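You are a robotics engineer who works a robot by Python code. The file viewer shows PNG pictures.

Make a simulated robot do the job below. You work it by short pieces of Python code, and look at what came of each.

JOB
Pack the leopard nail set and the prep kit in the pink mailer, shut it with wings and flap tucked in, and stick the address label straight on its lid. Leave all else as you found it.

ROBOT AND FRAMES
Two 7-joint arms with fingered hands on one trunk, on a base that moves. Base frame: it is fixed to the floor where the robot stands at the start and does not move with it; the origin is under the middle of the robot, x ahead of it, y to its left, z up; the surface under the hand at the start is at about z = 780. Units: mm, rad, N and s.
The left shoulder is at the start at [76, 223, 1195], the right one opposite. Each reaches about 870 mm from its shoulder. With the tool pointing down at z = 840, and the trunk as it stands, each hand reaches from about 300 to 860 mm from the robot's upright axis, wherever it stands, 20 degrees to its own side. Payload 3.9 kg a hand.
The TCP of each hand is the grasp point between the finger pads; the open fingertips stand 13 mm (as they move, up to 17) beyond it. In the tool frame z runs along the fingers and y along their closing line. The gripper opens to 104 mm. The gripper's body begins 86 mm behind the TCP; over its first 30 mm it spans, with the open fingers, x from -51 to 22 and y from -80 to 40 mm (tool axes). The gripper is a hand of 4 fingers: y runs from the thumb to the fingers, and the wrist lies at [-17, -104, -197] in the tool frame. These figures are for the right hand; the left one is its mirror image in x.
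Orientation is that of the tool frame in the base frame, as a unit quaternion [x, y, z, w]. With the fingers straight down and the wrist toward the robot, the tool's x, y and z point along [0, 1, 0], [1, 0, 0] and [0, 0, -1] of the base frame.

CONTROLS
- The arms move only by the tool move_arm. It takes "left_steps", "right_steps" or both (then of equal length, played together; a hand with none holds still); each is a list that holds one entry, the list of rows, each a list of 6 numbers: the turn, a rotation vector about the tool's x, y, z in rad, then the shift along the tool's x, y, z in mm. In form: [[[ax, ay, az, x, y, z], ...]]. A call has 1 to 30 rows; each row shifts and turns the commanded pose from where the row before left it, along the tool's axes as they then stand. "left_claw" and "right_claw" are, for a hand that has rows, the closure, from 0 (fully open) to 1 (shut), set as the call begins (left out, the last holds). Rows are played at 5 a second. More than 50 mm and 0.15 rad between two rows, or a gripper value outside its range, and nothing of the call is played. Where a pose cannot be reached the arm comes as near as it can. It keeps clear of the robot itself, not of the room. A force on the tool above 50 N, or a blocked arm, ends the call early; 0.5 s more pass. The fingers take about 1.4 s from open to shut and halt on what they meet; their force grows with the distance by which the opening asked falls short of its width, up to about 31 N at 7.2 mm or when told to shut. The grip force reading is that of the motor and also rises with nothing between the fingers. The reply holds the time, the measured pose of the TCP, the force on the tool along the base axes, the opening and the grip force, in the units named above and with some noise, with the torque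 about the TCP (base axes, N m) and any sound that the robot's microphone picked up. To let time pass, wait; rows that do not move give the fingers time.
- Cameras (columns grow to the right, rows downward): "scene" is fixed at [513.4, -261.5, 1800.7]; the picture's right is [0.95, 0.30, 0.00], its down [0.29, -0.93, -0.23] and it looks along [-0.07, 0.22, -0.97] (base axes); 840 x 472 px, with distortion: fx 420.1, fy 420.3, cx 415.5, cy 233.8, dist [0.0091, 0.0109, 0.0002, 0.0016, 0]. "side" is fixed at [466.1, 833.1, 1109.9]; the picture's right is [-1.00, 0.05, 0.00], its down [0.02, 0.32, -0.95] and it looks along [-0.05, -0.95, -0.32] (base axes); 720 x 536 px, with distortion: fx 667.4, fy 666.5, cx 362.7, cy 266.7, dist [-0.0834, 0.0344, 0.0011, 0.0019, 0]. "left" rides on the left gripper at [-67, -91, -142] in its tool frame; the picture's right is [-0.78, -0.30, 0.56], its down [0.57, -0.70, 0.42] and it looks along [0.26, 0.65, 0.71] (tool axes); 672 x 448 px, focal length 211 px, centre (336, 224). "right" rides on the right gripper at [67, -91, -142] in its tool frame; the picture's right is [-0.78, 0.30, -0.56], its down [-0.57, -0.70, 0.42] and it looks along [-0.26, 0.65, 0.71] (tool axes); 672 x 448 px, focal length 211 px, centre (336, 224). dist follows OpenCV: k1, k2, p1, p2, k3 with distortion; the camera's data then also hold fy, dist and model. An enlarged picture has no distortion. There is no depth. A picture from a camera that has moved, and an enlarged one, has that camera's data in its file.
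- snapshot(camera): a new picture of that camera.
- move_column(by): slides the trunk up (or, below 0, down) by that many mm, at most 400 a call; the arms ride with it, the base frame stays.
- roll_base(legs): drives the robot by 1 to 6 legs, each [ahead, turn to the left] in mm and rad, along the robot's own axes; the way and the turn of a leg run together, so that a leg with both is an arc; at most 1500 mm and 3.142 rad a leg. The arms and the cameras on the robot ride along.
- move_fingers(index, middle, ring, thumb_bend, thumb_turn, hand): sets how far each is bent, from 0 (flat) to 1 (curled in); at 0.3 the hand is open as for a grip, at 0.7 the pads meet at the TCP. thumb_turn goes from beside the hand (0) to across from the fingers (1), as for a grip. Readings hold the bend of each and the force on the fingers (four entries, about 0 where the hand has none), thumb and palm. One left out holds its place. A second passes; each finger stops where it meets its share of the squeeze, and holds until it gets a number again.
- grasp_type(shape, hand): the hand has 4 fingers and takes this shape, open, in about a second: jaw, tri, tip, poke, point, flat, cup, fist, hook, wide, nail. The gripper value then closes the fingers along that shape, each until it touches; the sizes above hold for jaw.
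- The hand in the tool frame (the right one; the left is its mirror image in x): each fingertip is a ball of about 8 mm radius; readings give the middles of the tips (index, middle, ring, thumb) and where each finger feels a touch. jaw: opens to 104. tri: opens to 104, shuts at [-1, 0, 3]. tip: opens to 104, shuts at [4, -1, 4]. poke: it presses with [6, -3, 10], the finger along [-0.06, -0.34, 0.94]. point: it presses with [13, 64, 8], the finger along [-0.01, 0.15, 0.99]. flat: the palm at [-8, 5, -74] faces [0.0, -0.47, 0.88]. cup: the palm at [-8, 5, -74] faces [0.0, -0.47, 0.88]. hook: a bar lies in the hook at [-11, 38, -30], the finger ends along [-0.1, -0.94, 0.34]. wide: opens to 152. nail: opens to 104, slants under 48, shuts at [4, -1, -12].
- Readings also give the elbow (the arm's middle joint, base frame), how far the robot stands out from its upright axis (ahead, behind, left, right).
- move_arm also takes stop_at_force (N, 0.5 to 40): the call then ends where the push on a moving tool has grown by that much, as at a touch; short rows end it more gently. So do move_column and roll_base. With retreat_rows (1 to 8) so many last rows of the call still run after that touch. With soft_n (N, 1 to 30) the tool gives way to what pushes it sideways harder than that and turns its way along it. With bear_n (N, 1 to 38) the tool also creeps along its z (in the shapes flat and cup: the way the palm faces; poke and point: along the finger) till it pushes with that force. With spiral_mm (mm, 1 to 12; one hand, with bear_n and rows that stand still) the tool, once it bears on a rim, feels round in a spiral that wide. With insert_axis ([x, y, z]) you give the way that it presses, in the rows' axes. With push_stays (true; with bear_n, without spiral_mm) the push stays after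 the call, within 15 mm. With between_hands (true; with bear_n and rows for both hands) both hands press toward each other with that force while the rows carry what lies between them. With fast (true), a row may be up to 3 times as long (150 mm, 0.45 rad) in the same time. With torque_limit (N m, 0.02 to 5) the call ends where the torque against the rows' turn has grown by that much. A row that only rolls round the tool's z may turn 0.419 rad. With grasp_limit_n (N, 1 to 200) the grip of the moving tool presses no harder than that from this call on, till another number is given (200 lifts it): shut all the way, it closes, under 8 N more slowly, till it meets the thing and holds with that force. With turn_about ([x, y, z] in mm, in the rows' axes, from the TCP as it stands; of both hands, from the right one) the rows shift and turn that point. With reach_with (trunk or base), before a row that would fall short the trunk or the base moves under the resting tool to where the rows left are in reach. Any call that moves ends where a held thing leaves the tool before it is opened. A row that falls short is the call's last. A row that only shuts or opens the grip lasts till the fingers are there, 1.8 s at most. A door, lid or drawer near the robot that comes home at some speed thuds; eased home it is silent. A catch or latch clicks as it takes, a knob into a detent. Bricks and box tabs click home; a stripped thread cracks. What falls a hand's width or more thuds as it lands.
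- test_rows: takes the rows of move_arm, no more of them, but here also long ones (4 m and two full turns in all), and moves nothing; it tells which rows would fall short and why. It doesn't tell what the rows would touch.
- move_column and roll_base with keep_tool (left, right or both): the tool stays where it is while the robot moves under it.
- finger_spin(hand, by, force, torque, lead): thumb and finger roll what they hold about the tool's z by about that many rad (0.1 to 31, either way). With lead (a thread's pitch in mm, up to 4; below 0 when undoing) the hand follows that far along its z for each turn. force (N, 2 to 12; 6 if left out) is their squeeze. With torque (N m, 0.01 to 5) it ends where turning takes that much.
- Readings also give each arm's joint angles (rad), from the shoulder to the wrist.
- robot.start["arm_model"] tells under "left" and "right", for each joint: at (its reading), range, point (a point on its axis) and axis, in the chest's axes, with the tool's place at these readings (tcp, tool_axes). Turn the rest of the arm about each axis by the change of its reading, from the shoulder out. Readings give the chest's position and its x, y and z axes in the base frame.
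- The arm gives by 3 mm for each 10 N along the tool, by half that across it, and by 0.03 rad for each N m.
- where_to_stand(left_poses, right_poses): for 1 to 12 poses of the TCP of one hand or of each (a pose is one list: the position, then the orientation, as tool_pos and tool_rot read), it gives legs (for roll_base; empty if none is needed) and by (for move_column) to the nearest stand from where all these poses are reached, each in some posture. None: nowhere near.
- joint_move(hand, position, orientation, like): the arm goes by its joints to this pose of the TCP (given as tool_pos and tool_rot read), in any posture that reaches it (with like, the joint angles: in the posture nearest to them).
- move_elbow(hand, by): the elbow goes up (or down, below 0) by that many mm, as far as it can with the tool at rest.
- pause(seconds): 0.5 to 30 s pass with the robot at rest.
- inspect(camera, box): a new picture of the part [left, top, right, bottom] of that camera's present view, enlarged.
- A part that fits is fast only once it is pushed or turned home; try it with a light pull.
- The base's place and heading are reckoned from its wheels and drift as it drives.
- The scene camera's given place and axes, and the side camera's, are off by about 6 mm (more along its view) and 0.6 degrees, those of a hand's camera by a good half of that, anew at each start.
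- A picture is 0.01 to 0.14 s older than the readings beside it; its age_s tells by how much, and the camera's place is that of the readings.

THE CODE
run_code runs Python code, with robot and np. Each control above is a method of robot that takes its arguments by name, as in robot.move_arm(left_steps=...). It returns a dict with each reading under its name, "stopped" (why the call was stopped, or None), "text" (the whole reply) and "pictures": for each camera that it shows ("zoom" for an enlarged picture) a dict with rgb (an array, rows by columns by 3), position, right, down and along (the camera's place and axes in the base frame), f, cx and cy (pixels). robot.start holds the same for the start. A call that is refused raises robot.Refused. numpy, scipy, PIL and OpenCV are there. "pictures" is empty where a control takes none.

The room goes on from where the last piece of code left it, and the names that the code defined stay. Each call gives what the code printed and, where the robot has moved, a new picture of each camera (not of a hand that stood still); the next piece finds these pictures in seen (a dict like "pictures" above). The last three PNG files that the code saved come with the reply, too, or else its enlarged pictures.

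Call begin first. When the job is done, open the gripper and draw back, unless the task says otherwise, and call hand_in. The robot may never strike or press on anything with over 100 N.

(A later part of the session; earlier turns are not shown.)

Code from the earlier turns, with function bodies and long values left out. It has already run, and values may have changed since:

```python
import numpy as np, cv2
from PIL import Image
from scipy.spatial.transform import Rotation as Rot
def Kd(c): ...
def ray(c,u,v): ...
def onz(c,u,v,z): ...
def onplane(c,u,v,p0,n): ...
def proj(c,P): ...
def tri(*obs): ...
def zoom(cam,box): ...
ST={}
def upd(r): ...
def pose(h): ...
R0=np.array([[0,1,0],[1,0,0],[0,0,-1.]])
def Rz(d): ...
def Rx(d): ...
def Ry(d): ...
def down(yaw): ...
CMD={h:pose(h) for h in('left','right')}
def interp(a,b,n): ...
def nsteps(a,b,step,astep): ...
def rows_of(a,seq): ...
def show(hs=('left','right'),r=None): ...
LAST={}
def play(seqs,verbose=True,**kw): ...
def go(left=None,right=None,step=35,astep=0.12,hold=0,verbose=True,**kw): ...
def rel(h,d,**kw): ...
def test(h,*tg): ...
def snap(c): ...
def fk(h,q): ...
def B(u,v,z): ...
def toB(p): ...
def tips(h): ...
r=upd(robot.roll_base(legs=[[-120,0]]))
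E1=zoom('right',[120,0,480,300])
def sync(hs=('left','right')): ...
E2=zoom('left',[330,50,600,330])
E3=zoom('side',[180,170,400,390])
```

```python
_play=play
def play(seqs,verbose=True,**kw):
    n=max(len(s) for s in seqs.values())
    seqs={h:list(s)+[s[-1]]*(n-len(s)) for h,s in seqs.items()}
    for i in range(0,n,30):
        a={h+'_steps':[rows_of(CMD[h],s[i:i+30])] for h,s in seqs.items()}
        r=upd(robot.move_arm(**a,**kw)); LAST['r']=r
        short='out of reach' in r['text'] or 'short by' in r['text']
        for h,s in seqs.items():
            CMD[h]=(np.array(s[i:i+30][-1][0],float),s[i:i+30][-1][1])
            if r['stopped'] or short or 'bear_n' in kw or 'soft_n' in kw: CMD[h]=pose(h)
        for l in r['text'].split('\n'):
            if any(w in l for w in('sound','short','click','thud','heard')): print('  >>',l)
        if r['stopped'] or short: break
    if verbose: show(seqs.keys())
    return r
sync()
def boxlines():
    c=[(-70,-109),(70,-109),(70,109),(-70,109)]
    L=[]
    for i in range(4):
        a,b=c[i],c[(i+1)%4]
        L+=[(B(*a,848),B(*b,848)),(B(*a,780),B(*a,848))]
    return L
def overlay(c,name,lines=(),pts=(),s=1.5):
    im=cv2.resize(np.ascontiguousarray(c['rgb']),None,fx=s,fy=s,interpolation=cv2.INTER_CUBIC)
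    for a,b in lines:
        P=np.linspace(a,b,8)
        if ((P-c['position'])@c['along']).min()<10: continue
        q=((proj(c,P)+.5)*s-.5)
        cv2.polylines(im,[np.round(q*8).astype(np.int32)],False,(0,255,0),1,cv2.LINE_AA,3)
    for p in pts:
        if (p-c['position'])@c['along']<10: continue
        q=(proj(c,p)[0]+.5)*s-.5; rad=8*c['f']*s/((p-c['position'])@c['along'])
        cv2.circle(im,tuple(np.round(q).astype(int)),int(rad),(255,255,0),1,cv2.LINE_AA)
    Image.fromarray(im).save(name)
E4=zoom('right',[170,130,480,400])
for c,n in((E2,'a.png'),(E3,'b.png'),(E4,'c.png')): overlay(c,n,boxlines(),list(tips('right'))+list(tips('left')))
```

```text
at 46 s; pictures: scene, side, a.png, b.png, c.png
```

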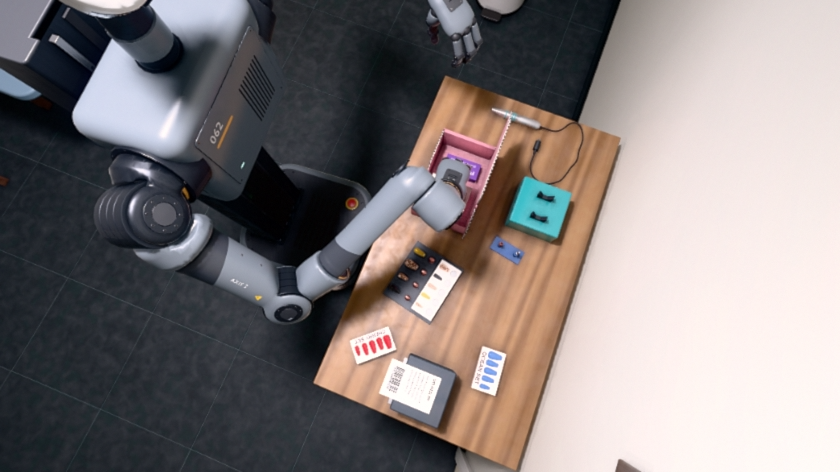

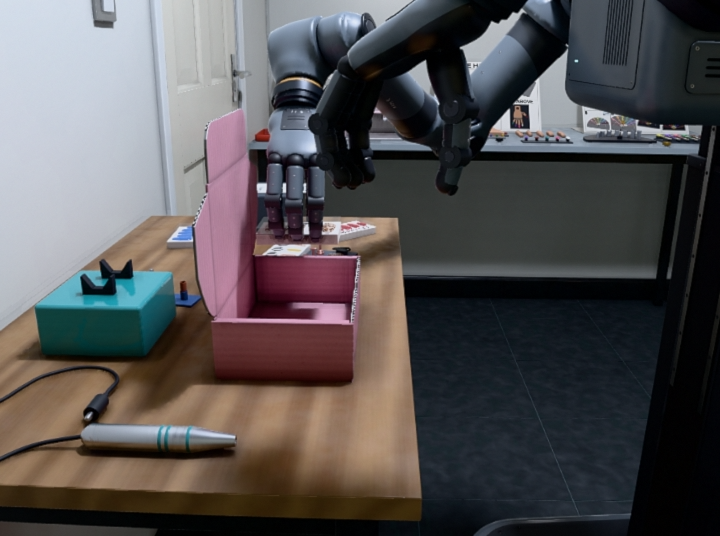

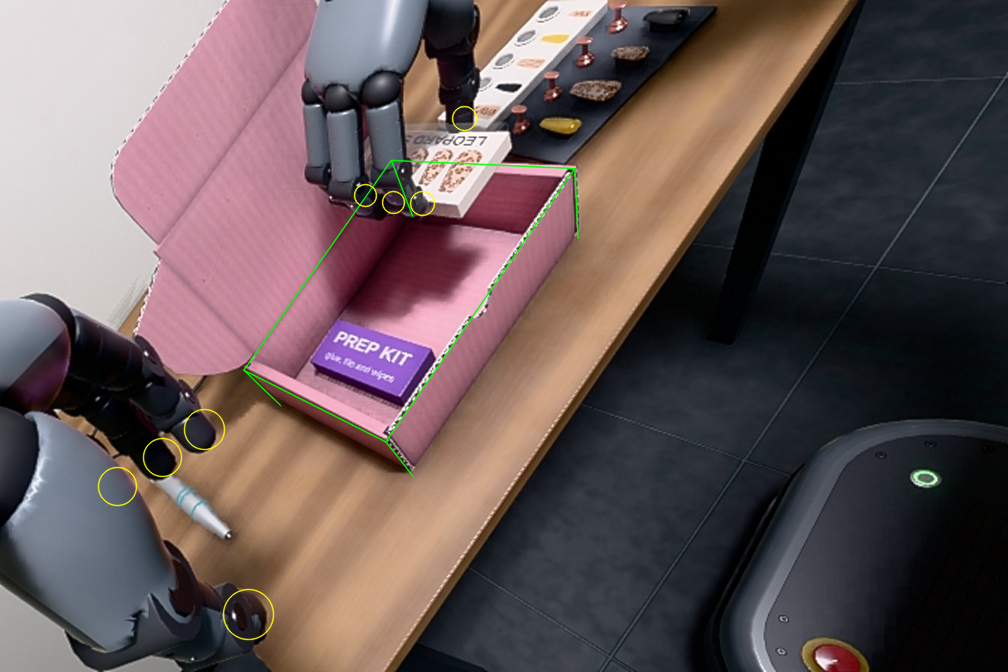

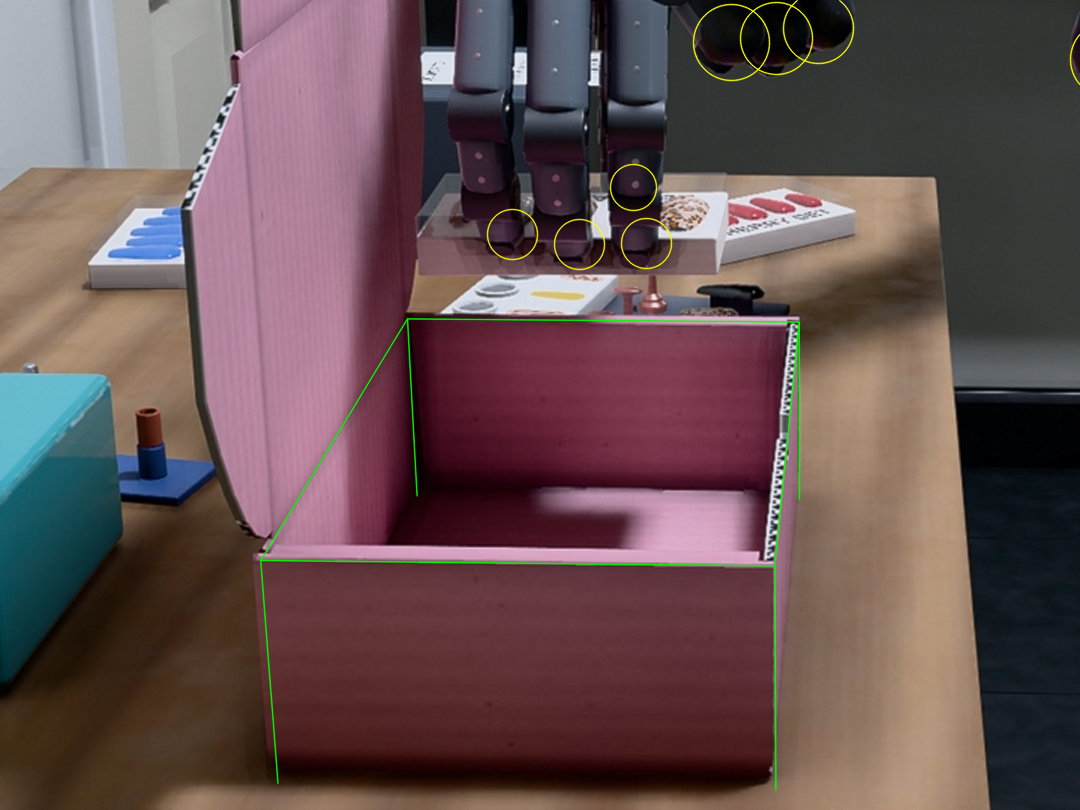

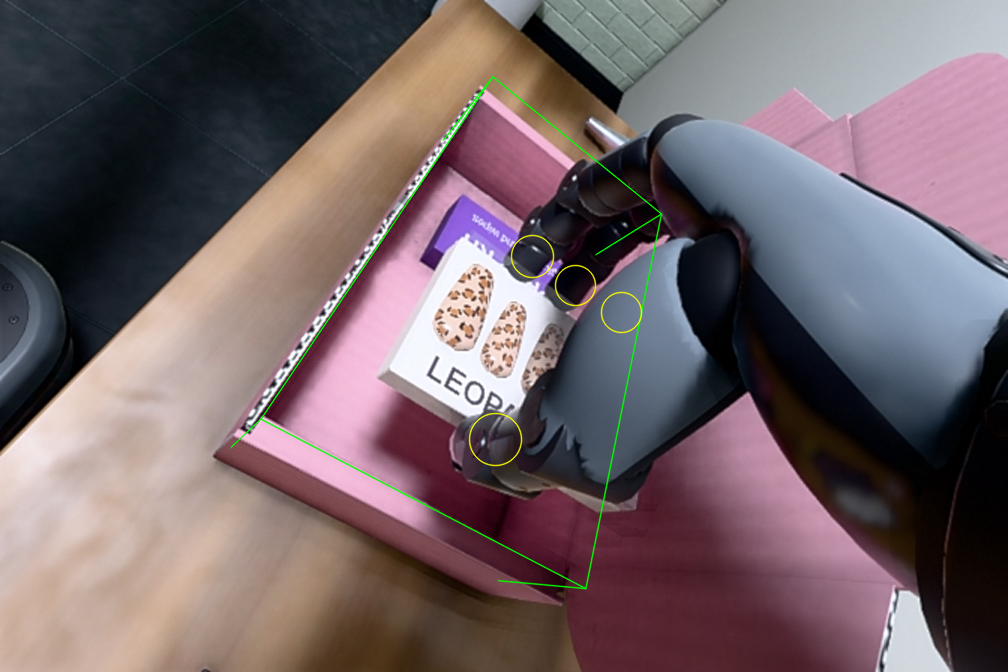

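```python
print(toB(pose('right')[0]))
go(right=(B(-12,-42,870),down(85.5)),step=15)
go(right=(B(-12,-42,825),None),step=10,stop_at_force=3)
print(ST['right_elbow'])
F1=zoom('left',[350,90,520,260])
```

```text
[-13.19 -60.52 903.  ]
right p [490.8  71.2 867.8] err [ 1.06 -0.87 -2.2 ] aerr [0.  0.1 0. ] F [0.5, -0.2, -0.9] w 48.9 g 11.5 ff [6.9, 3.4, 1.6, 0.0, 11.8, 0.0]
right p [489.7  71.4 825.3] err [-0.04 -0.67  0.3 ] aerr [-0.  -0.2 -0.1] F [0.6, 0.0, -0.3] w 48.9 g 12.0 ff [6.9, 3.3, 1.5, 0.0, 11.8, 0.0]
[240.8, -267.9, 961.6]
at 50 s; pictures: scene, right, side, 082_zoom.png
```

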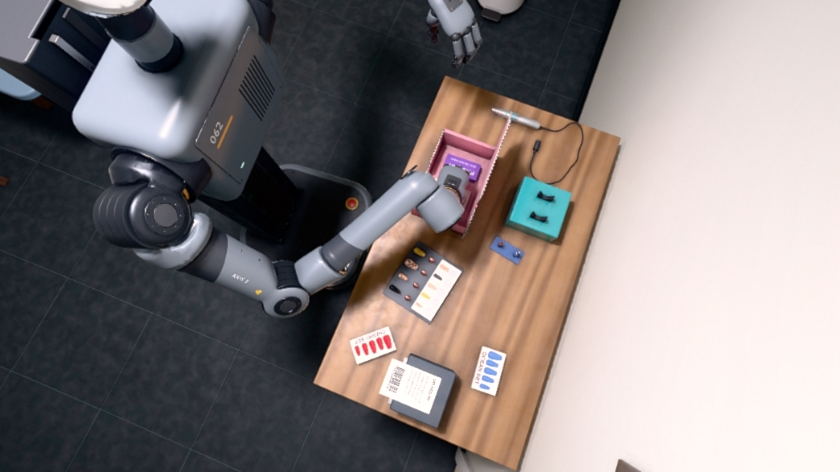

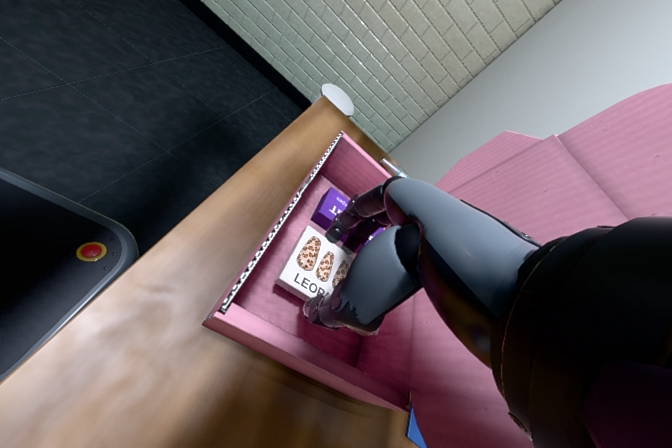

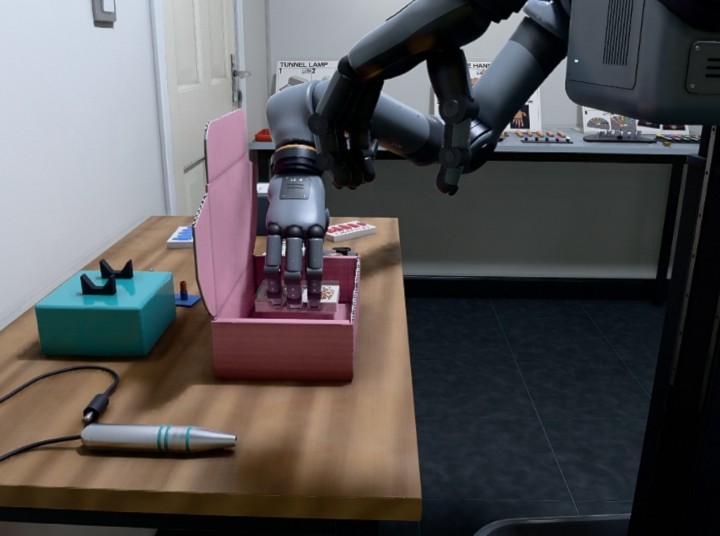

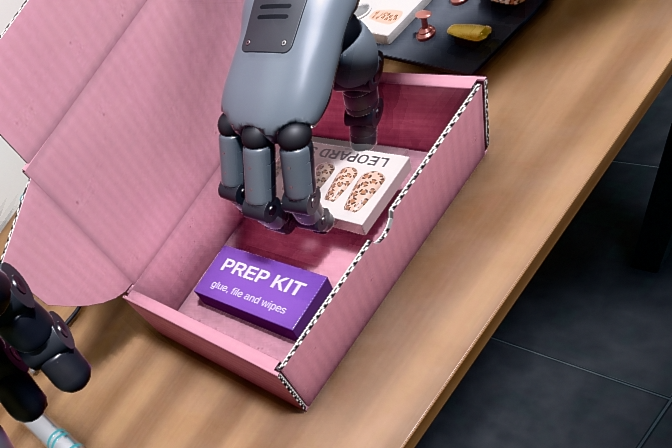

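```python
go(right=(B(-10,-42,797),None),step=4,stop_at_force=3)
go(right=(CMD['right'][0],None),right_claw=0.40,hold=4)
print([toB(t) for t in tips('right')])
go(right=(B(-11,-42,830),None),step=10)
go(right=(B(-25,-42,930),None),step=25)
F2=zoom('left',[350,90,520,260])
```

```text
right p [490.9  70.4 801.1] err [0. 0. 0.] aerr [0. 0. 0.] F [1.2, 0.3, -0.6] w 49.1 g 12.2 ff [7.0, 3.4, 1.7, 0.1, 12.0, 0.1]
STOPPED stopped in row 8 (right hand): the force on the tool changed by as much as was asked; the commanded pose now lies on the row's line, as far along as the tool got
right p [490.9  70.4 801. ] err [ 0.   0.  -0.1] aerr [0.  0.1 0. ] F [-0.1, 0.1, -0.9] w 64.1 g 0.0 ff [0.0, 0.0, 0.0, 0.0, 0.0, 0.0]
[array([-20.14,  -4.56, 796.87]), array([  0.16,  -4.69, 796.45]), array([ 22.45,  -4.62, 800.44]), array([-10.46, -83.17, 798.19])]
right p [490.8  72.2 830.4] err [0.06 0.21 0.4 ] aerr [0.1 0.1 0. ] F [-0.9, -0.2, -0.5] w 64.1 g 0.0 ff [0.1, 0.0, 0.0, 0.0, 0.1, 0.1]
right p [477.4  73.7 930.2] err [0.62 0.61 0.2 ] aerr [0.  0.1 0. ] F [0.0, -0.1, -0.4] w 64.1 g 0.0 ff [0.0, 0.1, 0.0, 0.0, 0.0, 0.0]
at 56 s; pictures: scene, right, side, 088_zoom.png
```

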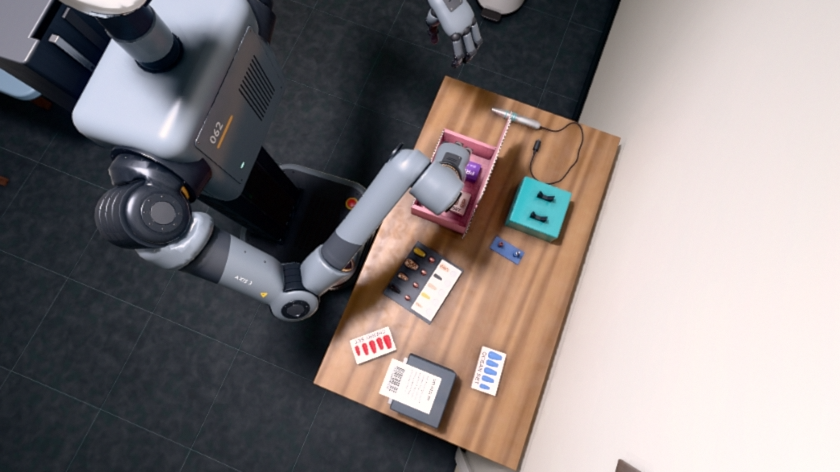

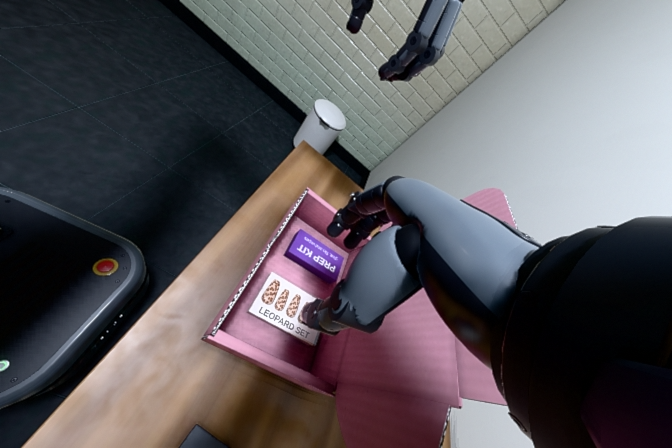

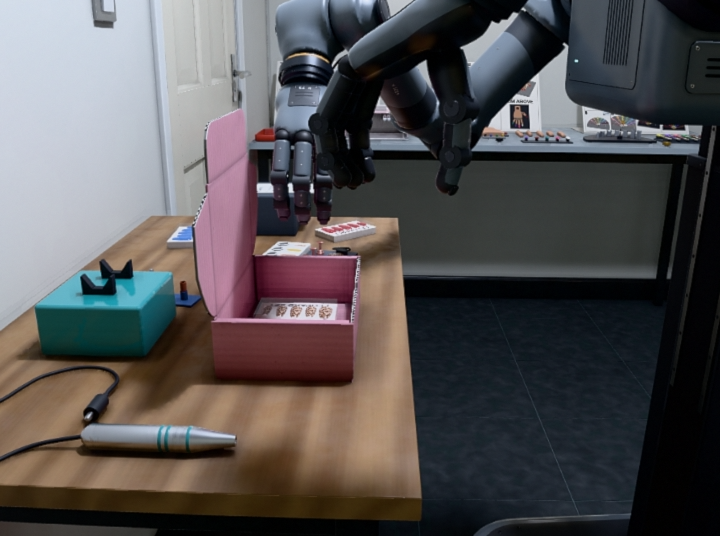

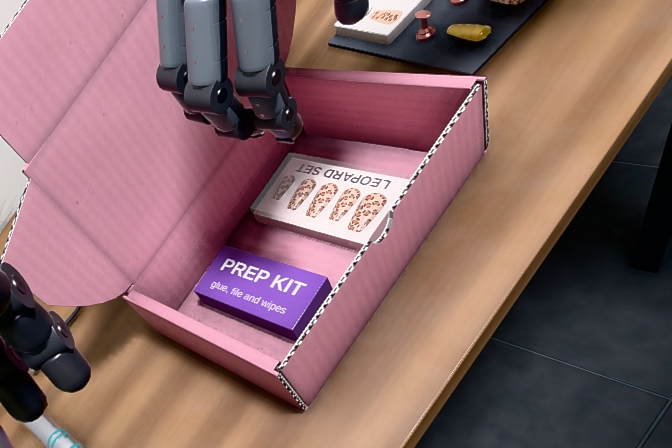

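```python
go(right=(B(-40,-250,980),down(45)),left=(B(-40,250,980),down(-54)))
for h in('left','right'):
    r=upd(robot.grasp_type(shape='point',hand=h));print(ST[h+'_fingertips'],ST[h+'_bend'])
sync()
G1=zoom('left',[250,20,560,330]);G2=zoom('right',[110,20,420,330])
```

```text
left p [485.4 367.1 980.3] err [0.66 1.73 0.3 ] aerr [-0.1 -0.1 -0.1] F [-1.1, 0.2, 0.0] w 55.2 g 0.0 ff [0.1, 0.1, 0.0, 0.1, 0.0, 0.0]
right p [ 444.8 -133.5  980.7] err [-0.71 -0.41  0.7 ] aerr [-0.1  0.4  0.1] F [0.6, -0.6, -0.1] w 64.1 g 0.1 ff [0.1, 0.0, 0.0, 0.0, 0.0, 0.1]
[[-12.8, 67.2, -1.8], [11.2, -8.2, -49.1], [30.3, -9.9, -57.8], [-19.3, 32.8, -26.1]] [0.26, 0.96, 0.98, 0.95, 0.84]
[[12.8, 63.9, -1.1], [-11.3, -8.1, -49.9], [-29.6, -9.9, -56.5], [21.6, 31.9, -27.2]] [0.29, 0.96, 0.97, 0.96, 0.83]
at 62 s; pictures: scene, right, left, side, 094_zoom.png, 095_zoom.png
```

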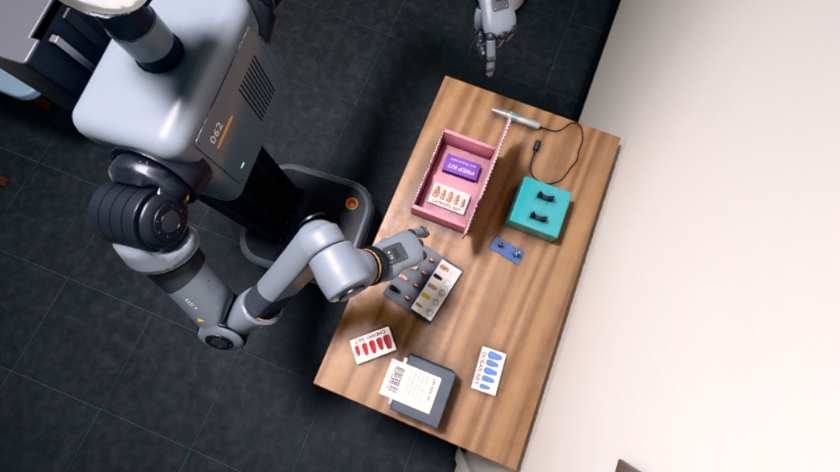

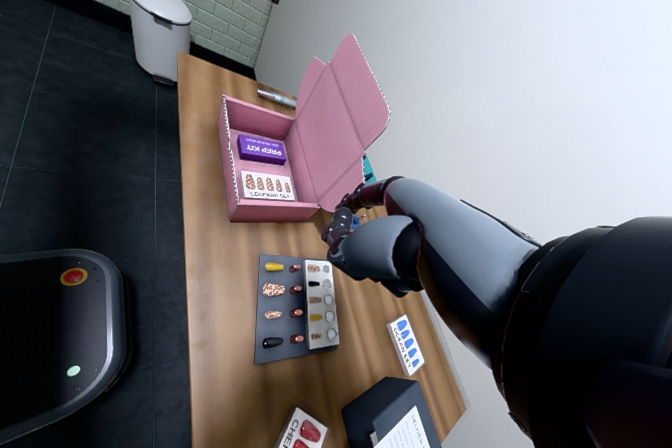

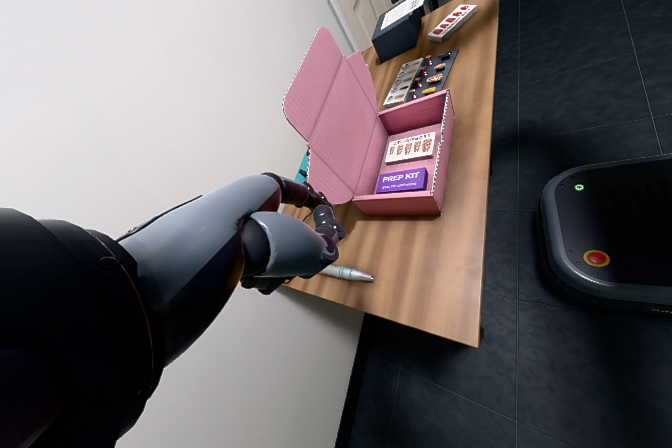

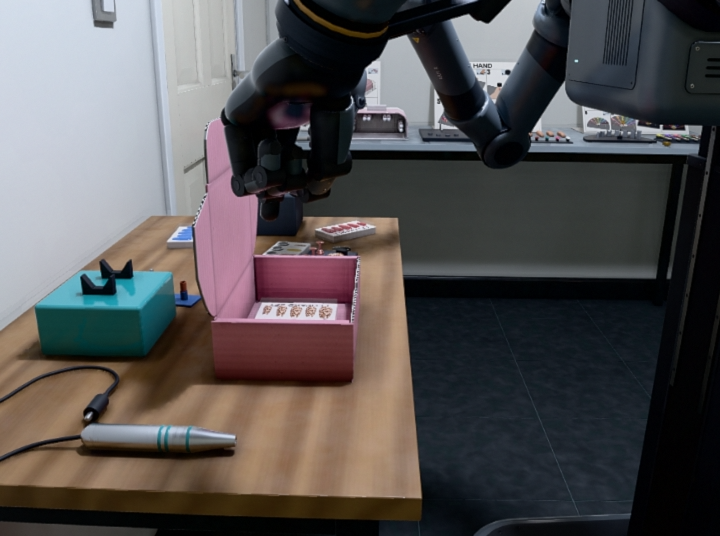

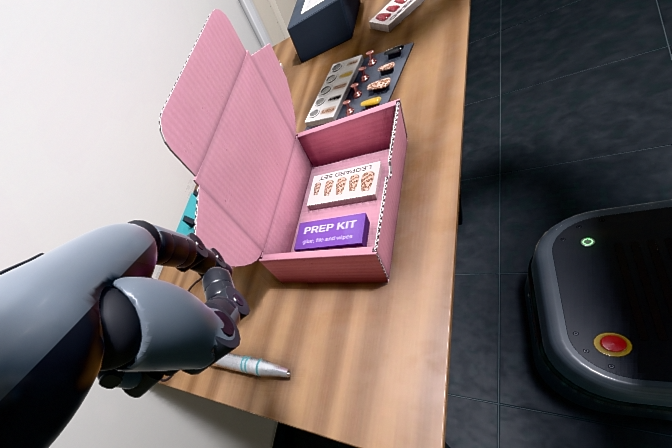

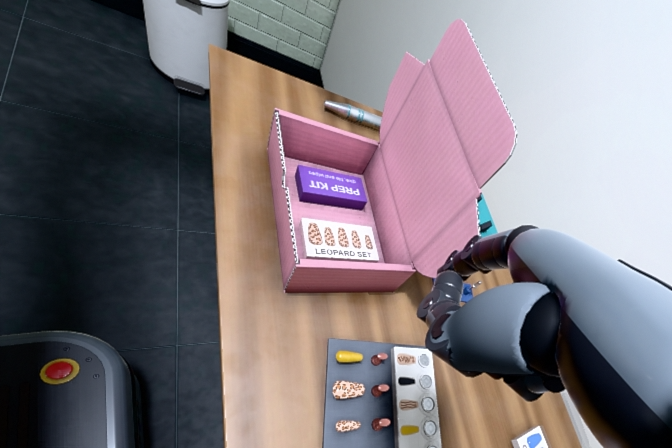

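```python
import os
TG={'leo':(B(5,-42,797),60),'prep':(B(3,42,807),55),'card':(np.array([510,-135,788.]),90),'cherry':(np.array([425,-320,793.]),60),'ocean':(np.array([700,-305,793.]),60),'label':(np.array([543,-372,862.]),70)}
def zoomat(cam,P,rad,c=None):
    c=c or snap(cam)
    d=(P-c['position'])@c['along']
    if d<60: return None
    q=proj(c,P)[0];H,W=c['rgb'].shape[:2]
    if not(10<q[0]<W-10 and 10<q[1]<H-10): return None
    r=max(rad*c['f']/d*1.2,H/12)
    return zoom(cam,[int(max(0,q[0]-r)),int(max(0,q[1]-r)),int(min(W,q[0]+r)),int(min(H,q[1]+r))])
VIEWS=[]
def collect(cams):
    for cam in cams:
        c=snap(cam);vid=len({v['vid'] for v in VIEWS})
        for n,(P,rad) in TG.items():
            z=zoomat(cam,P,rad,c)
            if z is not None: VIEWS.append(dict(cam=cam,vid=vid,t=n,c=z))
collect(['scene','left','right'])
def tilt(yaw,pitch,roll=0): return Rz(yaw)@Ry(-pitch)@Rx(roll)@R0
seq=[((B(-20,230,1000),tilt(-90,0)),(B(-20,-230,1000),tilt(80,0))),
     ((B(-10,230,990),tilt(-20,-10)),(B(-10,-230,990),tilt(10,-10))),
     ((B(-10,260,1020),tilt(-60,-20,10)),(B(0,-330,1020),tilt(50,-20,-10))),
     ((B(-20,200,930),tilt(-70,20,-15)),(B(-20,-200,930),tilt(60,20,15))),
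     ((B(-40,180,930),tilt(-40,0)),(B(-30,-380,980),tilt(0,0))),
     ((B(-40,250,980),down(-54)),(B(-40,-250,980),down(45)))]
for l,r_ in seq:
    go(left=l,right=r_,hold=2,verbose=False);collect(['left','right'])
print(len(VIEWS));show()
Image.fromarray(snap('scene')['rgb']).save('a.png')
```

```text
68
left p [482.9 365.  978.4] err [-1.84 -0.37 -1.6 ] aerr [-0.1  0.6  0.1] F [-0.2, 1.0, -0.3] w 0.0 g 0.1 ff [0.0, 0.0, 0.0, 0.0, 0.0, 0.0]
right p [ 447.3 -130.9  978.5] err [ 1.79  2.19 -1.5 ] aerr [-0.  -0.1  0.1] F [1.1, -0.6, 0.0] w 0.1 g 0.1 ff [0.0, 0.0, 0.0, 0.0, 0.0, 0.0]
at 76 s; pictures: scene, left, side, a.png
```

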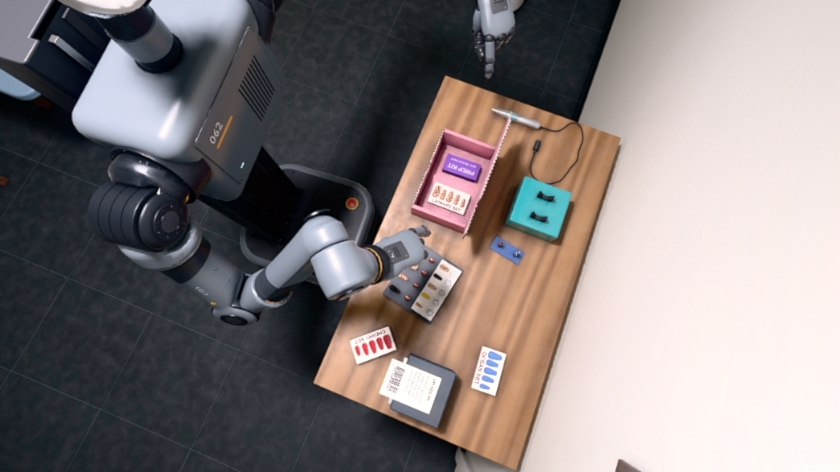

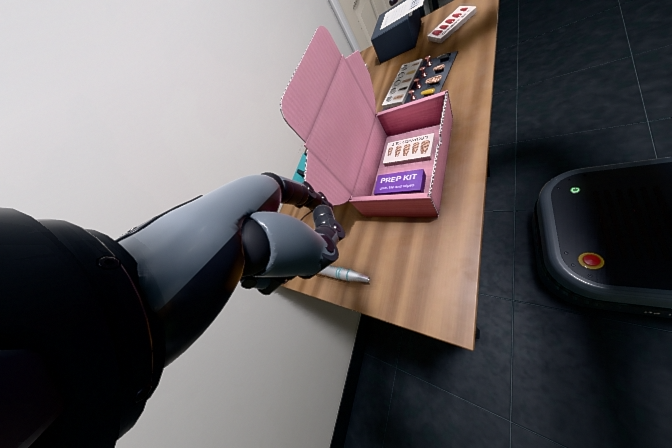

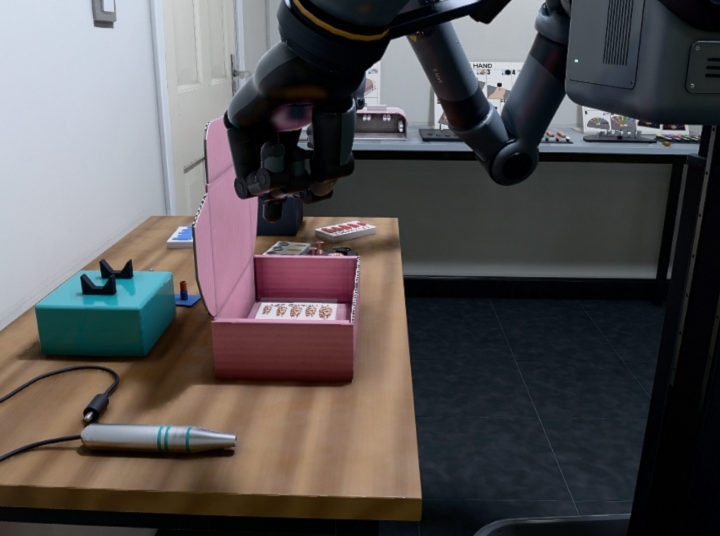

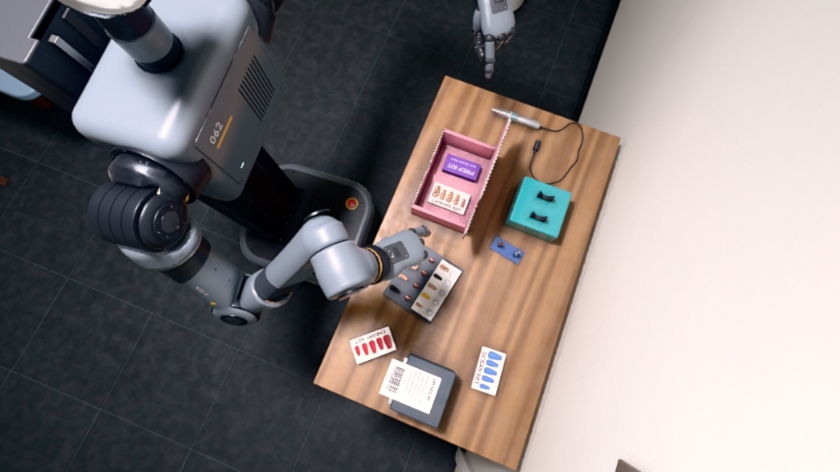

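```python
from scipy.optimize import least_squares
from scipy.sparse import lil_matrix
def projn(c,P):
    Q=P-c['position'];z=Q@c['along']
    return np.stack([c['f']*(Q@c['right'])/z+c['cx'],c.get('fy',c['f'])*(Q@c['down'])/z+c['cy']],-1)
def rectify(c,P0,rad,s=3,ax=(np.array([0,-1,0.]),np.array([-1,0,0.]))):
    n=int(2*rad*s);g=(np.arange(n)-(n-1)/2)/s
    X=P0+g[None,:,None]*ax[0]+g[:,None,None]*ax[1]
    q=(proj(c,X.reshape(-1,3)).reshape(n,n,2) if 'dist' in c else projn(c,X)).astype(np.float32)
    return cv2.remap(np.ascontiguousarray(c['rgb']),q[...,0],q[...,1],cv2.INTER_CUBIC),q,X
sift=cv2.SIFT_create(contrastThreshold=0.02)
for v in VIEWS:
    P,rad=TG[v['t']];im,q,X=rectify(v['c'],P,rad+15);v['im'],v['q'],v['X']=im,q,X
    g=cv2.cvtColor(im,cv2.COLOR_RGB2GRAY);v['kp'],v['de']=sift.detectAndCompute(g,None)
def samp(A,p): return np.array([cv2.getRectSubPix(np.ascontiguousarray(A[...,k]).astype(np.float32),(1,1),p)[0,0] for k in range(A.shape[2])],float)
PAIRS=[];bf=cv2.BFMatcher()
for i,a in enumerate(VIEWS):
    for j,b in enumerate(VIEWS[:i]):
        if a['t']!=b['t'] or a['de'] is None or b['de'] is None or len(b['de'])<3: continue
        m=[x[0] for x in bf.knnMatch(a['de'],b['de'],k=2) if x[0].distance<0.75*x[1].distance]
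        if len(m)<10: continue
        pa=np.array([a['kp'][x.queryIdx].pt for x in m]);pb=np.array([b['kp'][x.trainIdx].pt for x in m])
        M,inl=cv2.estimateAffinePartial2D(pa,pb,ransacReprojThreshold=2.0)
        if M is None or inl.sum()<10 or abs(M[0,0]-1)>0.1: continue
        idx=np.where(inl[:,0])[0];idx=idx[np.linspace(0,len(idx)-1,8).astype(int)]
        for k in idx: PAIRS.append((i,samp(a['q'],tuple(pa[k])),j,samp(b['q'],tuple(pb[k]))))
print(len(PAIRS)//8)
import collections
print(collections.Counter((VIEWS[p[0]]['cam'],VIEWS[p[2]]['cam'],VIEWS[p[0]]['t']) for p in PAIRS))
CI={'left':0,'right':1,'scene':2}
nv=len({v['vid'] for v in VIEWS})
def prep(k):
    cs=[VIEWS[p[k]] for p in PAIRS];uv=np.array([p[k+1] for p in PAIRS])
    Rm=np.array([np.stack([v['c']['right'],v['c']['down'],v['c']['along']],1) for v in cs]);o=np.array([v['c']['position'] for v in cs])
    d=np.array([[(u[0]-v['c']['cx'])/v['c']['f'],(u[1]-v['c']['cy'])/v['c']['f'],1] for u,v in zip(uv,cs)])
    return Rm,o,d/np.linalg.norm(d,axis=1)[:,None],np.array([CI[v['cam']] for v in cs]),np.array([v['vid'] for v in cs])
PA,PB=prep(0),prep(2)
def rays(Pq,x):
    Rm,o,d,ci,vi=Pq;m=x[:18].reshape(3,6)[ci]+x[18:].reshape(-1,6)[vi]
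    d2=Rot.from_rotvec(m[:,3:]*1e-3).apply(d)
    return o+np.einsum('nij,nj->ni',Rm,m[:,:3]),np.einsum('nij,nj->ni',Rm,d2)
tz=np.array([TG[VIEWS[p[0]]['t']][0][2] for p in PAIRS]);ti=np.array([list(TG).index(VIEWS[p[0]]['t']) for p in PAIRS])
def res(x):
    (o1,d1),(o2,d2)=rays(PA,x),rays(PB,x)
    n=np.cross(d1,d2);n/=np.linalg.norm(n,axis=1)[:,None]
    e=np.einsum('ni,ni->n',o1-o2,n)
    pri=x[:18]/np.array([3,3,3,6,6,6]*2+[6,6,10,10,10,10])
    return np.r_[e/0.6,pri,x[18:]/np.tile([.5,.5,.5,1,1,1],nv)]
x0=np.zeros(18+6*nv);print('before',np.median(np.abs(res(x0)[:len(PAIRS)]))*.6)
sol=least_squares(res,x0,loss='soft_l1');print('after',np.median(np.abs(sol.fun[:len(PAIRS)]))*.6)
print(sol.x[:18].reshape(3,6));print(np.sqrt(np.diag(np.linalg.inv(sol.jac.T@sol.jac)))[:18].reshape(3,6))
(o1,d1),(o2,d2)=rays(PA,sol.x),rays(PB,sol.x)
n=np.cross(d1,d2);t=np.einsum('ni,ni->n',np.cross(o2-o1,d2),n)/(n*n).sum(1);Pw=o1+d1*t[:,None]
for k,nm in enumerate(TG):
    s=(ti==k)&(np.linalg.norm(n,axis=1)>0.3)
    if s.any(): print(nm,s.sum(),np.percentile(Pw[s,2],[20,50,80]))
```

```text
317
Counter({('right', 'left', 'leo'): 192, ('right', 'left', 'prep'): 176, ('left', 'left', 'leo'): 168, ('left', 'left', 'prep'): 168, ('right', 'right', 'leo'): 168, ('right', 'right', 'card'): 168, ('left', 'right', 'leo'): 160, ('left', 'right', 'prep'): 160, ('right', 'left', 'card'): 136, ('right', 'right', 'prep'): 120, ('left', 'left', 'card'): 112, ('left', 'right', 'card'): 112, ('left', 'scene', 'leo'): 56, ('left', 'scene', 'prep'): 56, ('right', 'scene', 'leo'): 56, ('right', 'scene', 'card'): 56, ('right', 'left', 'cherry'): 56, ('right', 'scene', 'prep'): 48, ('left', 'left', 'cherry'): 48, ('left', 'scene', 'card'): 40, ('right', 'right', 'ocean'): 40, ('left', 'right', 'cherry'):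 40, ('left', 'scene', 'cherry'): 32, ('right', 'scene', 'ocean'): 32, ('right', 'scene', 'cherry'): 24, ('right', 'scene', 'label'): 24, ('right', 'right', 'cherry'): 24, ('right', 'right', 'label'): 24, ('left', 'right', 'ocean'): 16, ('right', 'left', 'ocean'): 16, ('left', 'scene', 'ocean'): 8})
before 5.062277000213485
after 0.05495411626511882
[[ 1.75  0.13 -0.19 -2.52  4.15  2.45]
 [ 2.2  -2.19 -1.67 -3.12  2.8  -2.63]
 [-0.47  1.39 -7.09 -6.15  6.25 11.22]]
[[0.84 0.81 0.81 1.52 1.13 1.53]
 [0.77 0.76 0.8  1.46 1.22 1.55]
 [2.42 2.43 1.78 2.52 2.49 1.91]]
leo 485 [793.76 793.83 793.92]
prep 479 [802.8  802.88 802.94]
card 378 [795.04 795.18 795.34]
cherry 162 [790.64 790.79 790.94]
ocean 72 [790.99 791.13 791.23]
label 28 [853.81 853.94 854.03]
at 76 s; pictures: none, as the robot has not moved
```

```python
print(np.abs(sol.x[18:].reshape(-1,6)).mean(0))
CAL={k:sol.x[:18].reshape(3,6)[i].copy() for k,i in CI.items()};CAL['side']=np.zeros(6)
def cal(c,cam):
    if c.get('cal'): return c
    m=CAL[cam];Rm=np.stack([c['right'],c['down'],c['along']],1)
    R2=Rm@Rot.from_rotvec(m[3:]*1e-3).as_matrix()
    d=dict(c);d.update(position=c['position']+Rm@m[:3],right=R2[:,0],down=R2[:,1],along=R2[:,2],cal=True,cam=cam,raw=c);return d
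def zoom(cam,box): return cal(robot.inspect(camera=cam,box=[int(b) for b in box])['pictures']['zoom'],cam)
def snap(c): return cal(robot.snapshot(camera=c)['pictures'][c],c)
H1=zoom('left',[265,20,475,230]);H2=zoom('right',[200,25,410,235]);H3=zoom('scene',[395,110,535,245])
for c,n in((H1,'a.png'),(H2,'b.png'),(H3,'c.png')): overlay(c,n,s=2)
```

```text
[0.32 0.29 0.33 0.54 0.55 0.5 ]
at 76 s; pictures: a.png, b.png, c.png
```

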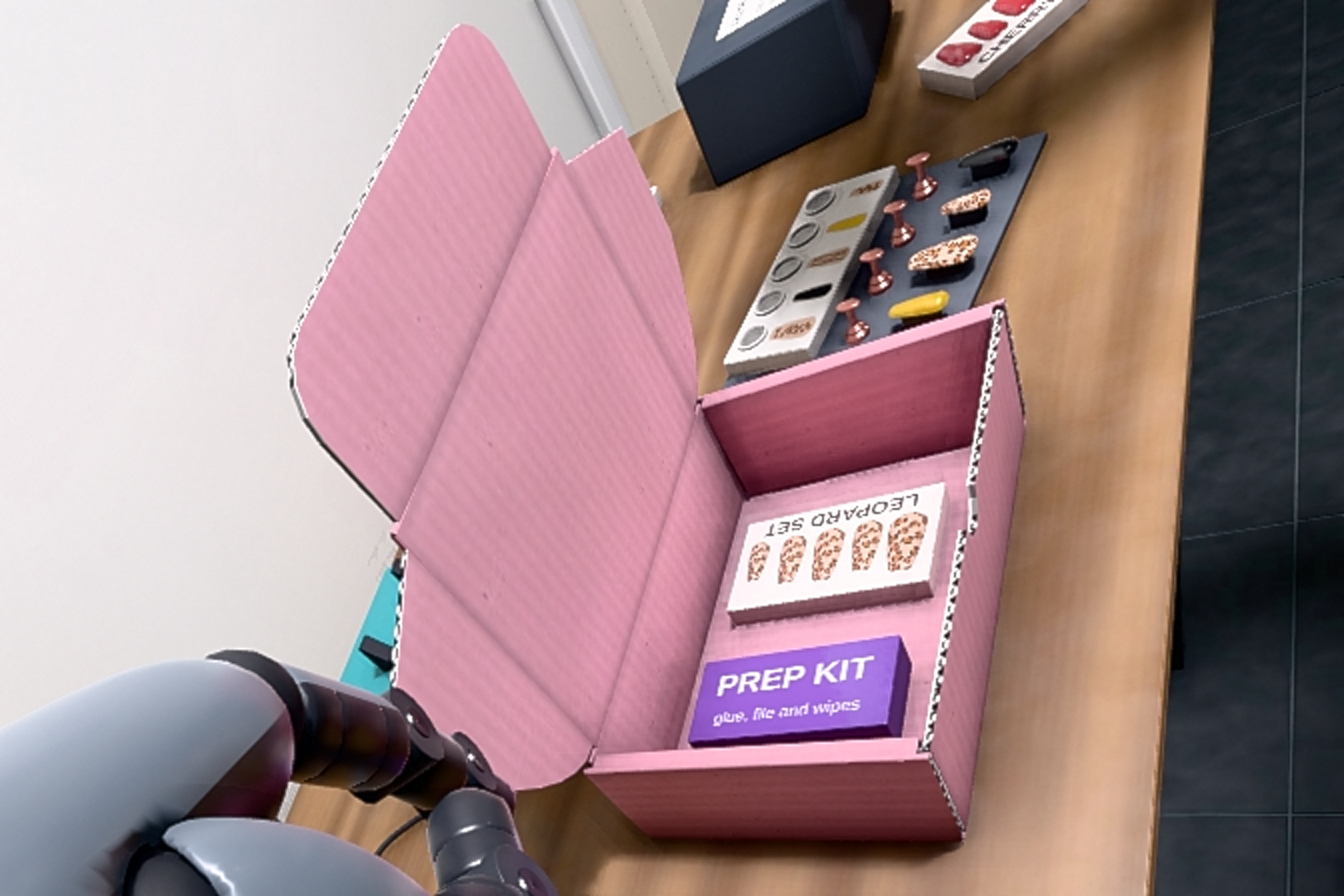

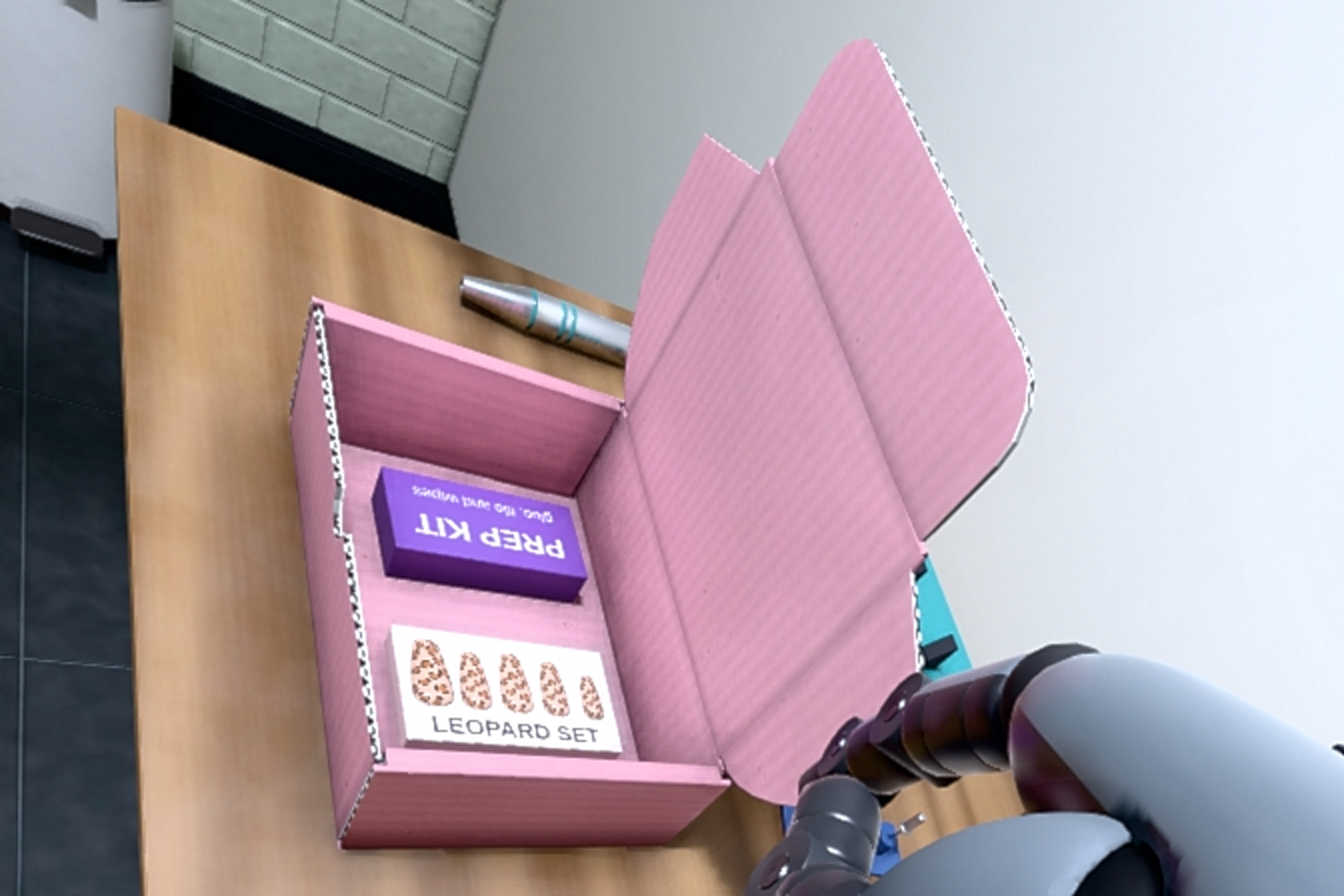

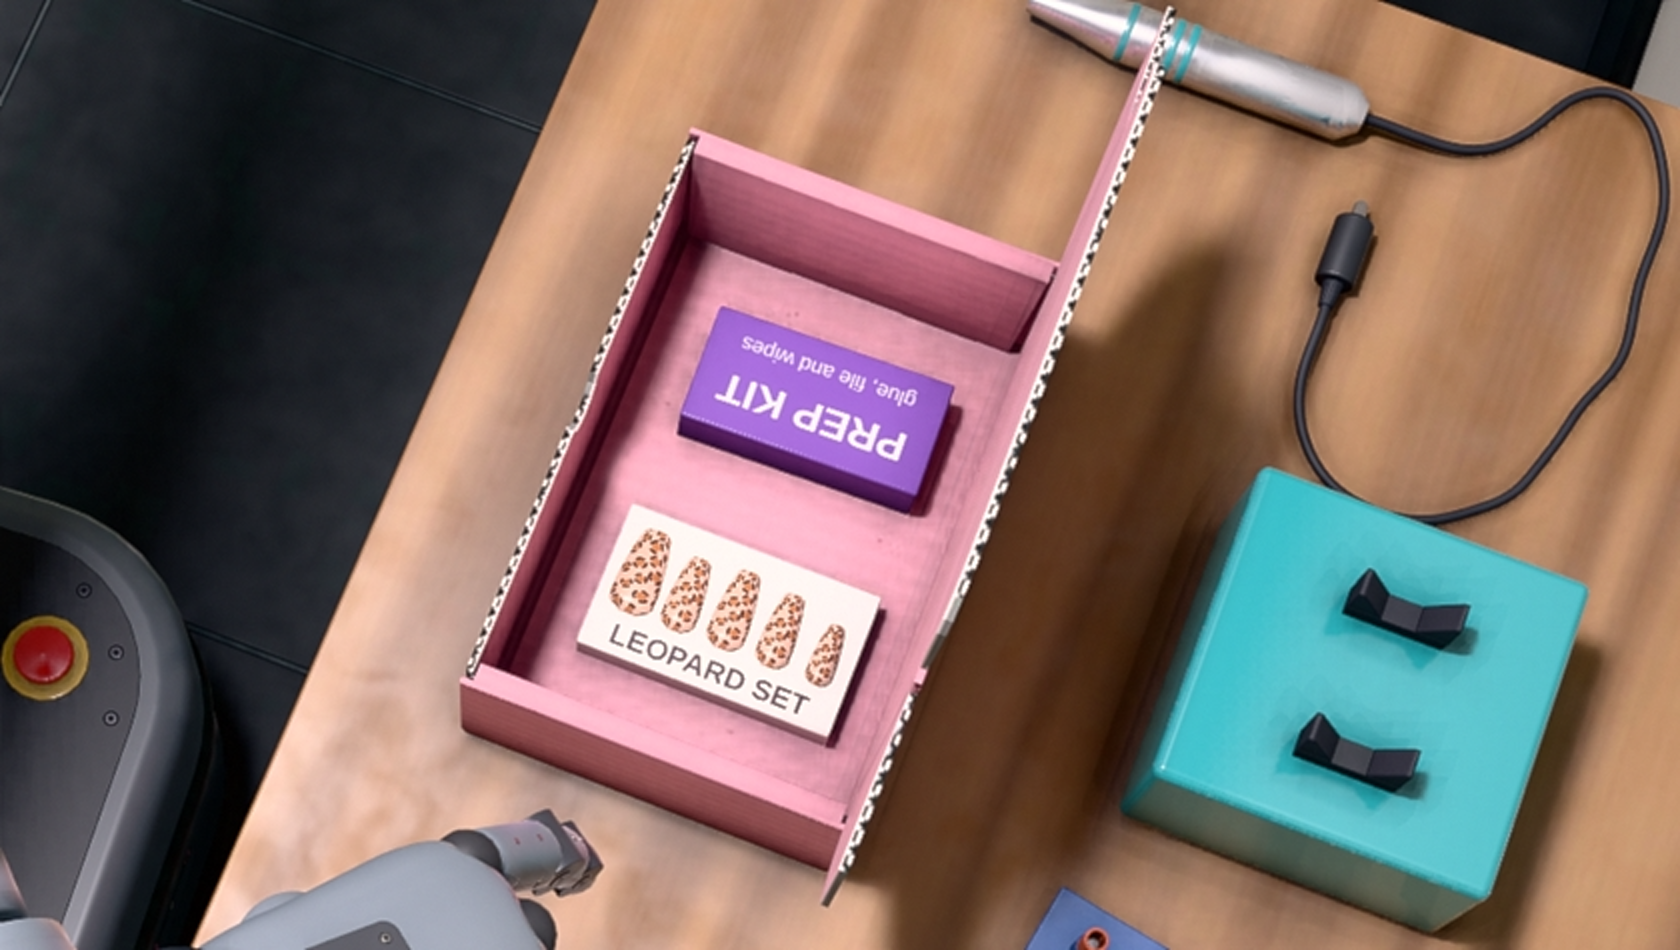

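```python
def h(p,s=2): return ((p[0]+.5)/s-.5,(p[1]+.5)/s-.5)
F={'NL':((928,759),(314,298),(693,128)),'NR':((1003,300),(374,770),(461,684)),'FL':((585,773),(624,402),(1058,262)),'FR':((700,398),(730,783),None),
'NLb':((963,841),None,None),'NRb':(None,(341,849),(463,729)),'floorFR':((745,498),None,None),'floorFL':(None,(574,497),(1017,352)),
'lidTL':((393,527),(772,158),None),'lidTR':((556,148),(927,548),(921,680)),'wLtip':(None,(706,136),(1168,8)),'wRtip':((621,129),None,None),'wLroot':((405,549),(759,173),None),'wRroot':((566,163),(914,572),(915,690)),
'prep1':((899,635),(384,546),(683,405)),'prep2':((707,662),(587,574),(917,487)),'leo1':((931,581),(393,625),(632,504)),'leo2':((727,612),(601,652),(880,597))}
P3={}
for k,o in F.items():
    obs=[(c,*h(p)) for c,p in zip((H1,H2,H3),o) if p]
    if len(obs)>1: P,e=tri(*obs);P3[k]=P;print(k,P,toB(P),e)
```

```text
NL [443.34 224.27 843.49] [-70.2  106.09 843.49] [1.1, 1.1, 0.1]
NR [424.29   4.69 842.99] [ -71.96 -114.31  842.99] [0.3, 0.5, 0.5]
FL [581.85 211.76 843.74] [ 68.86 104.48 843.74] [0.7, 2.1, 2.0]
FR [563.66  -7.19 843.62] [  67.91 -115.22  843.62] [1.2, 1.2]
NRb [424.78   4.73 782.7 ] [ -71.48 -114.23  782.7 ] [0.5, 0.5]
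floorFL [578.63 202.87 783.21] [ 66.35  95.37 783.21] [0.2, 0.2]
lidTL [580.28 197.26 979.45] [ 68.44  89.9  979.45] [0.6, 0.6]
lidTR [564.1    6.19 979.2 ] [  67.3  -101.84  979.2 ] [1.9, 1.0, 1.1]
wLtip [584.76 251.79 953.11] [ 68.62 144.62 953.11] [0.8, 0.8]
wLroot [580.45 199.89 971.62] [ 68.4   92.54 971.62] [0.3, 0.3]
wRroot [564.06   4.16 971.58] [  67.42 -103.87  971.58] [1.5, 1.1, 1.4]
prep1 [465.5  137.48 802.57] [-41.3   21.31 802.57] [1.6, 2.9, 2.1]
prep2 [555.41 131.89 804.67] [ 48.78  22.79 804.67] [1.2, 0.7, 0.9]
leo1 [459.42 101.08 793.23] [-44.5  -15.46 793.23] [1.7, 1.8, 0.2]
leo2 [554.91  92.79 794.08] [ 51.35 -16.23 794.08] [1.0, 1.4, 0.5]
at 76 s; pictures: none, as the robot has not moved
```

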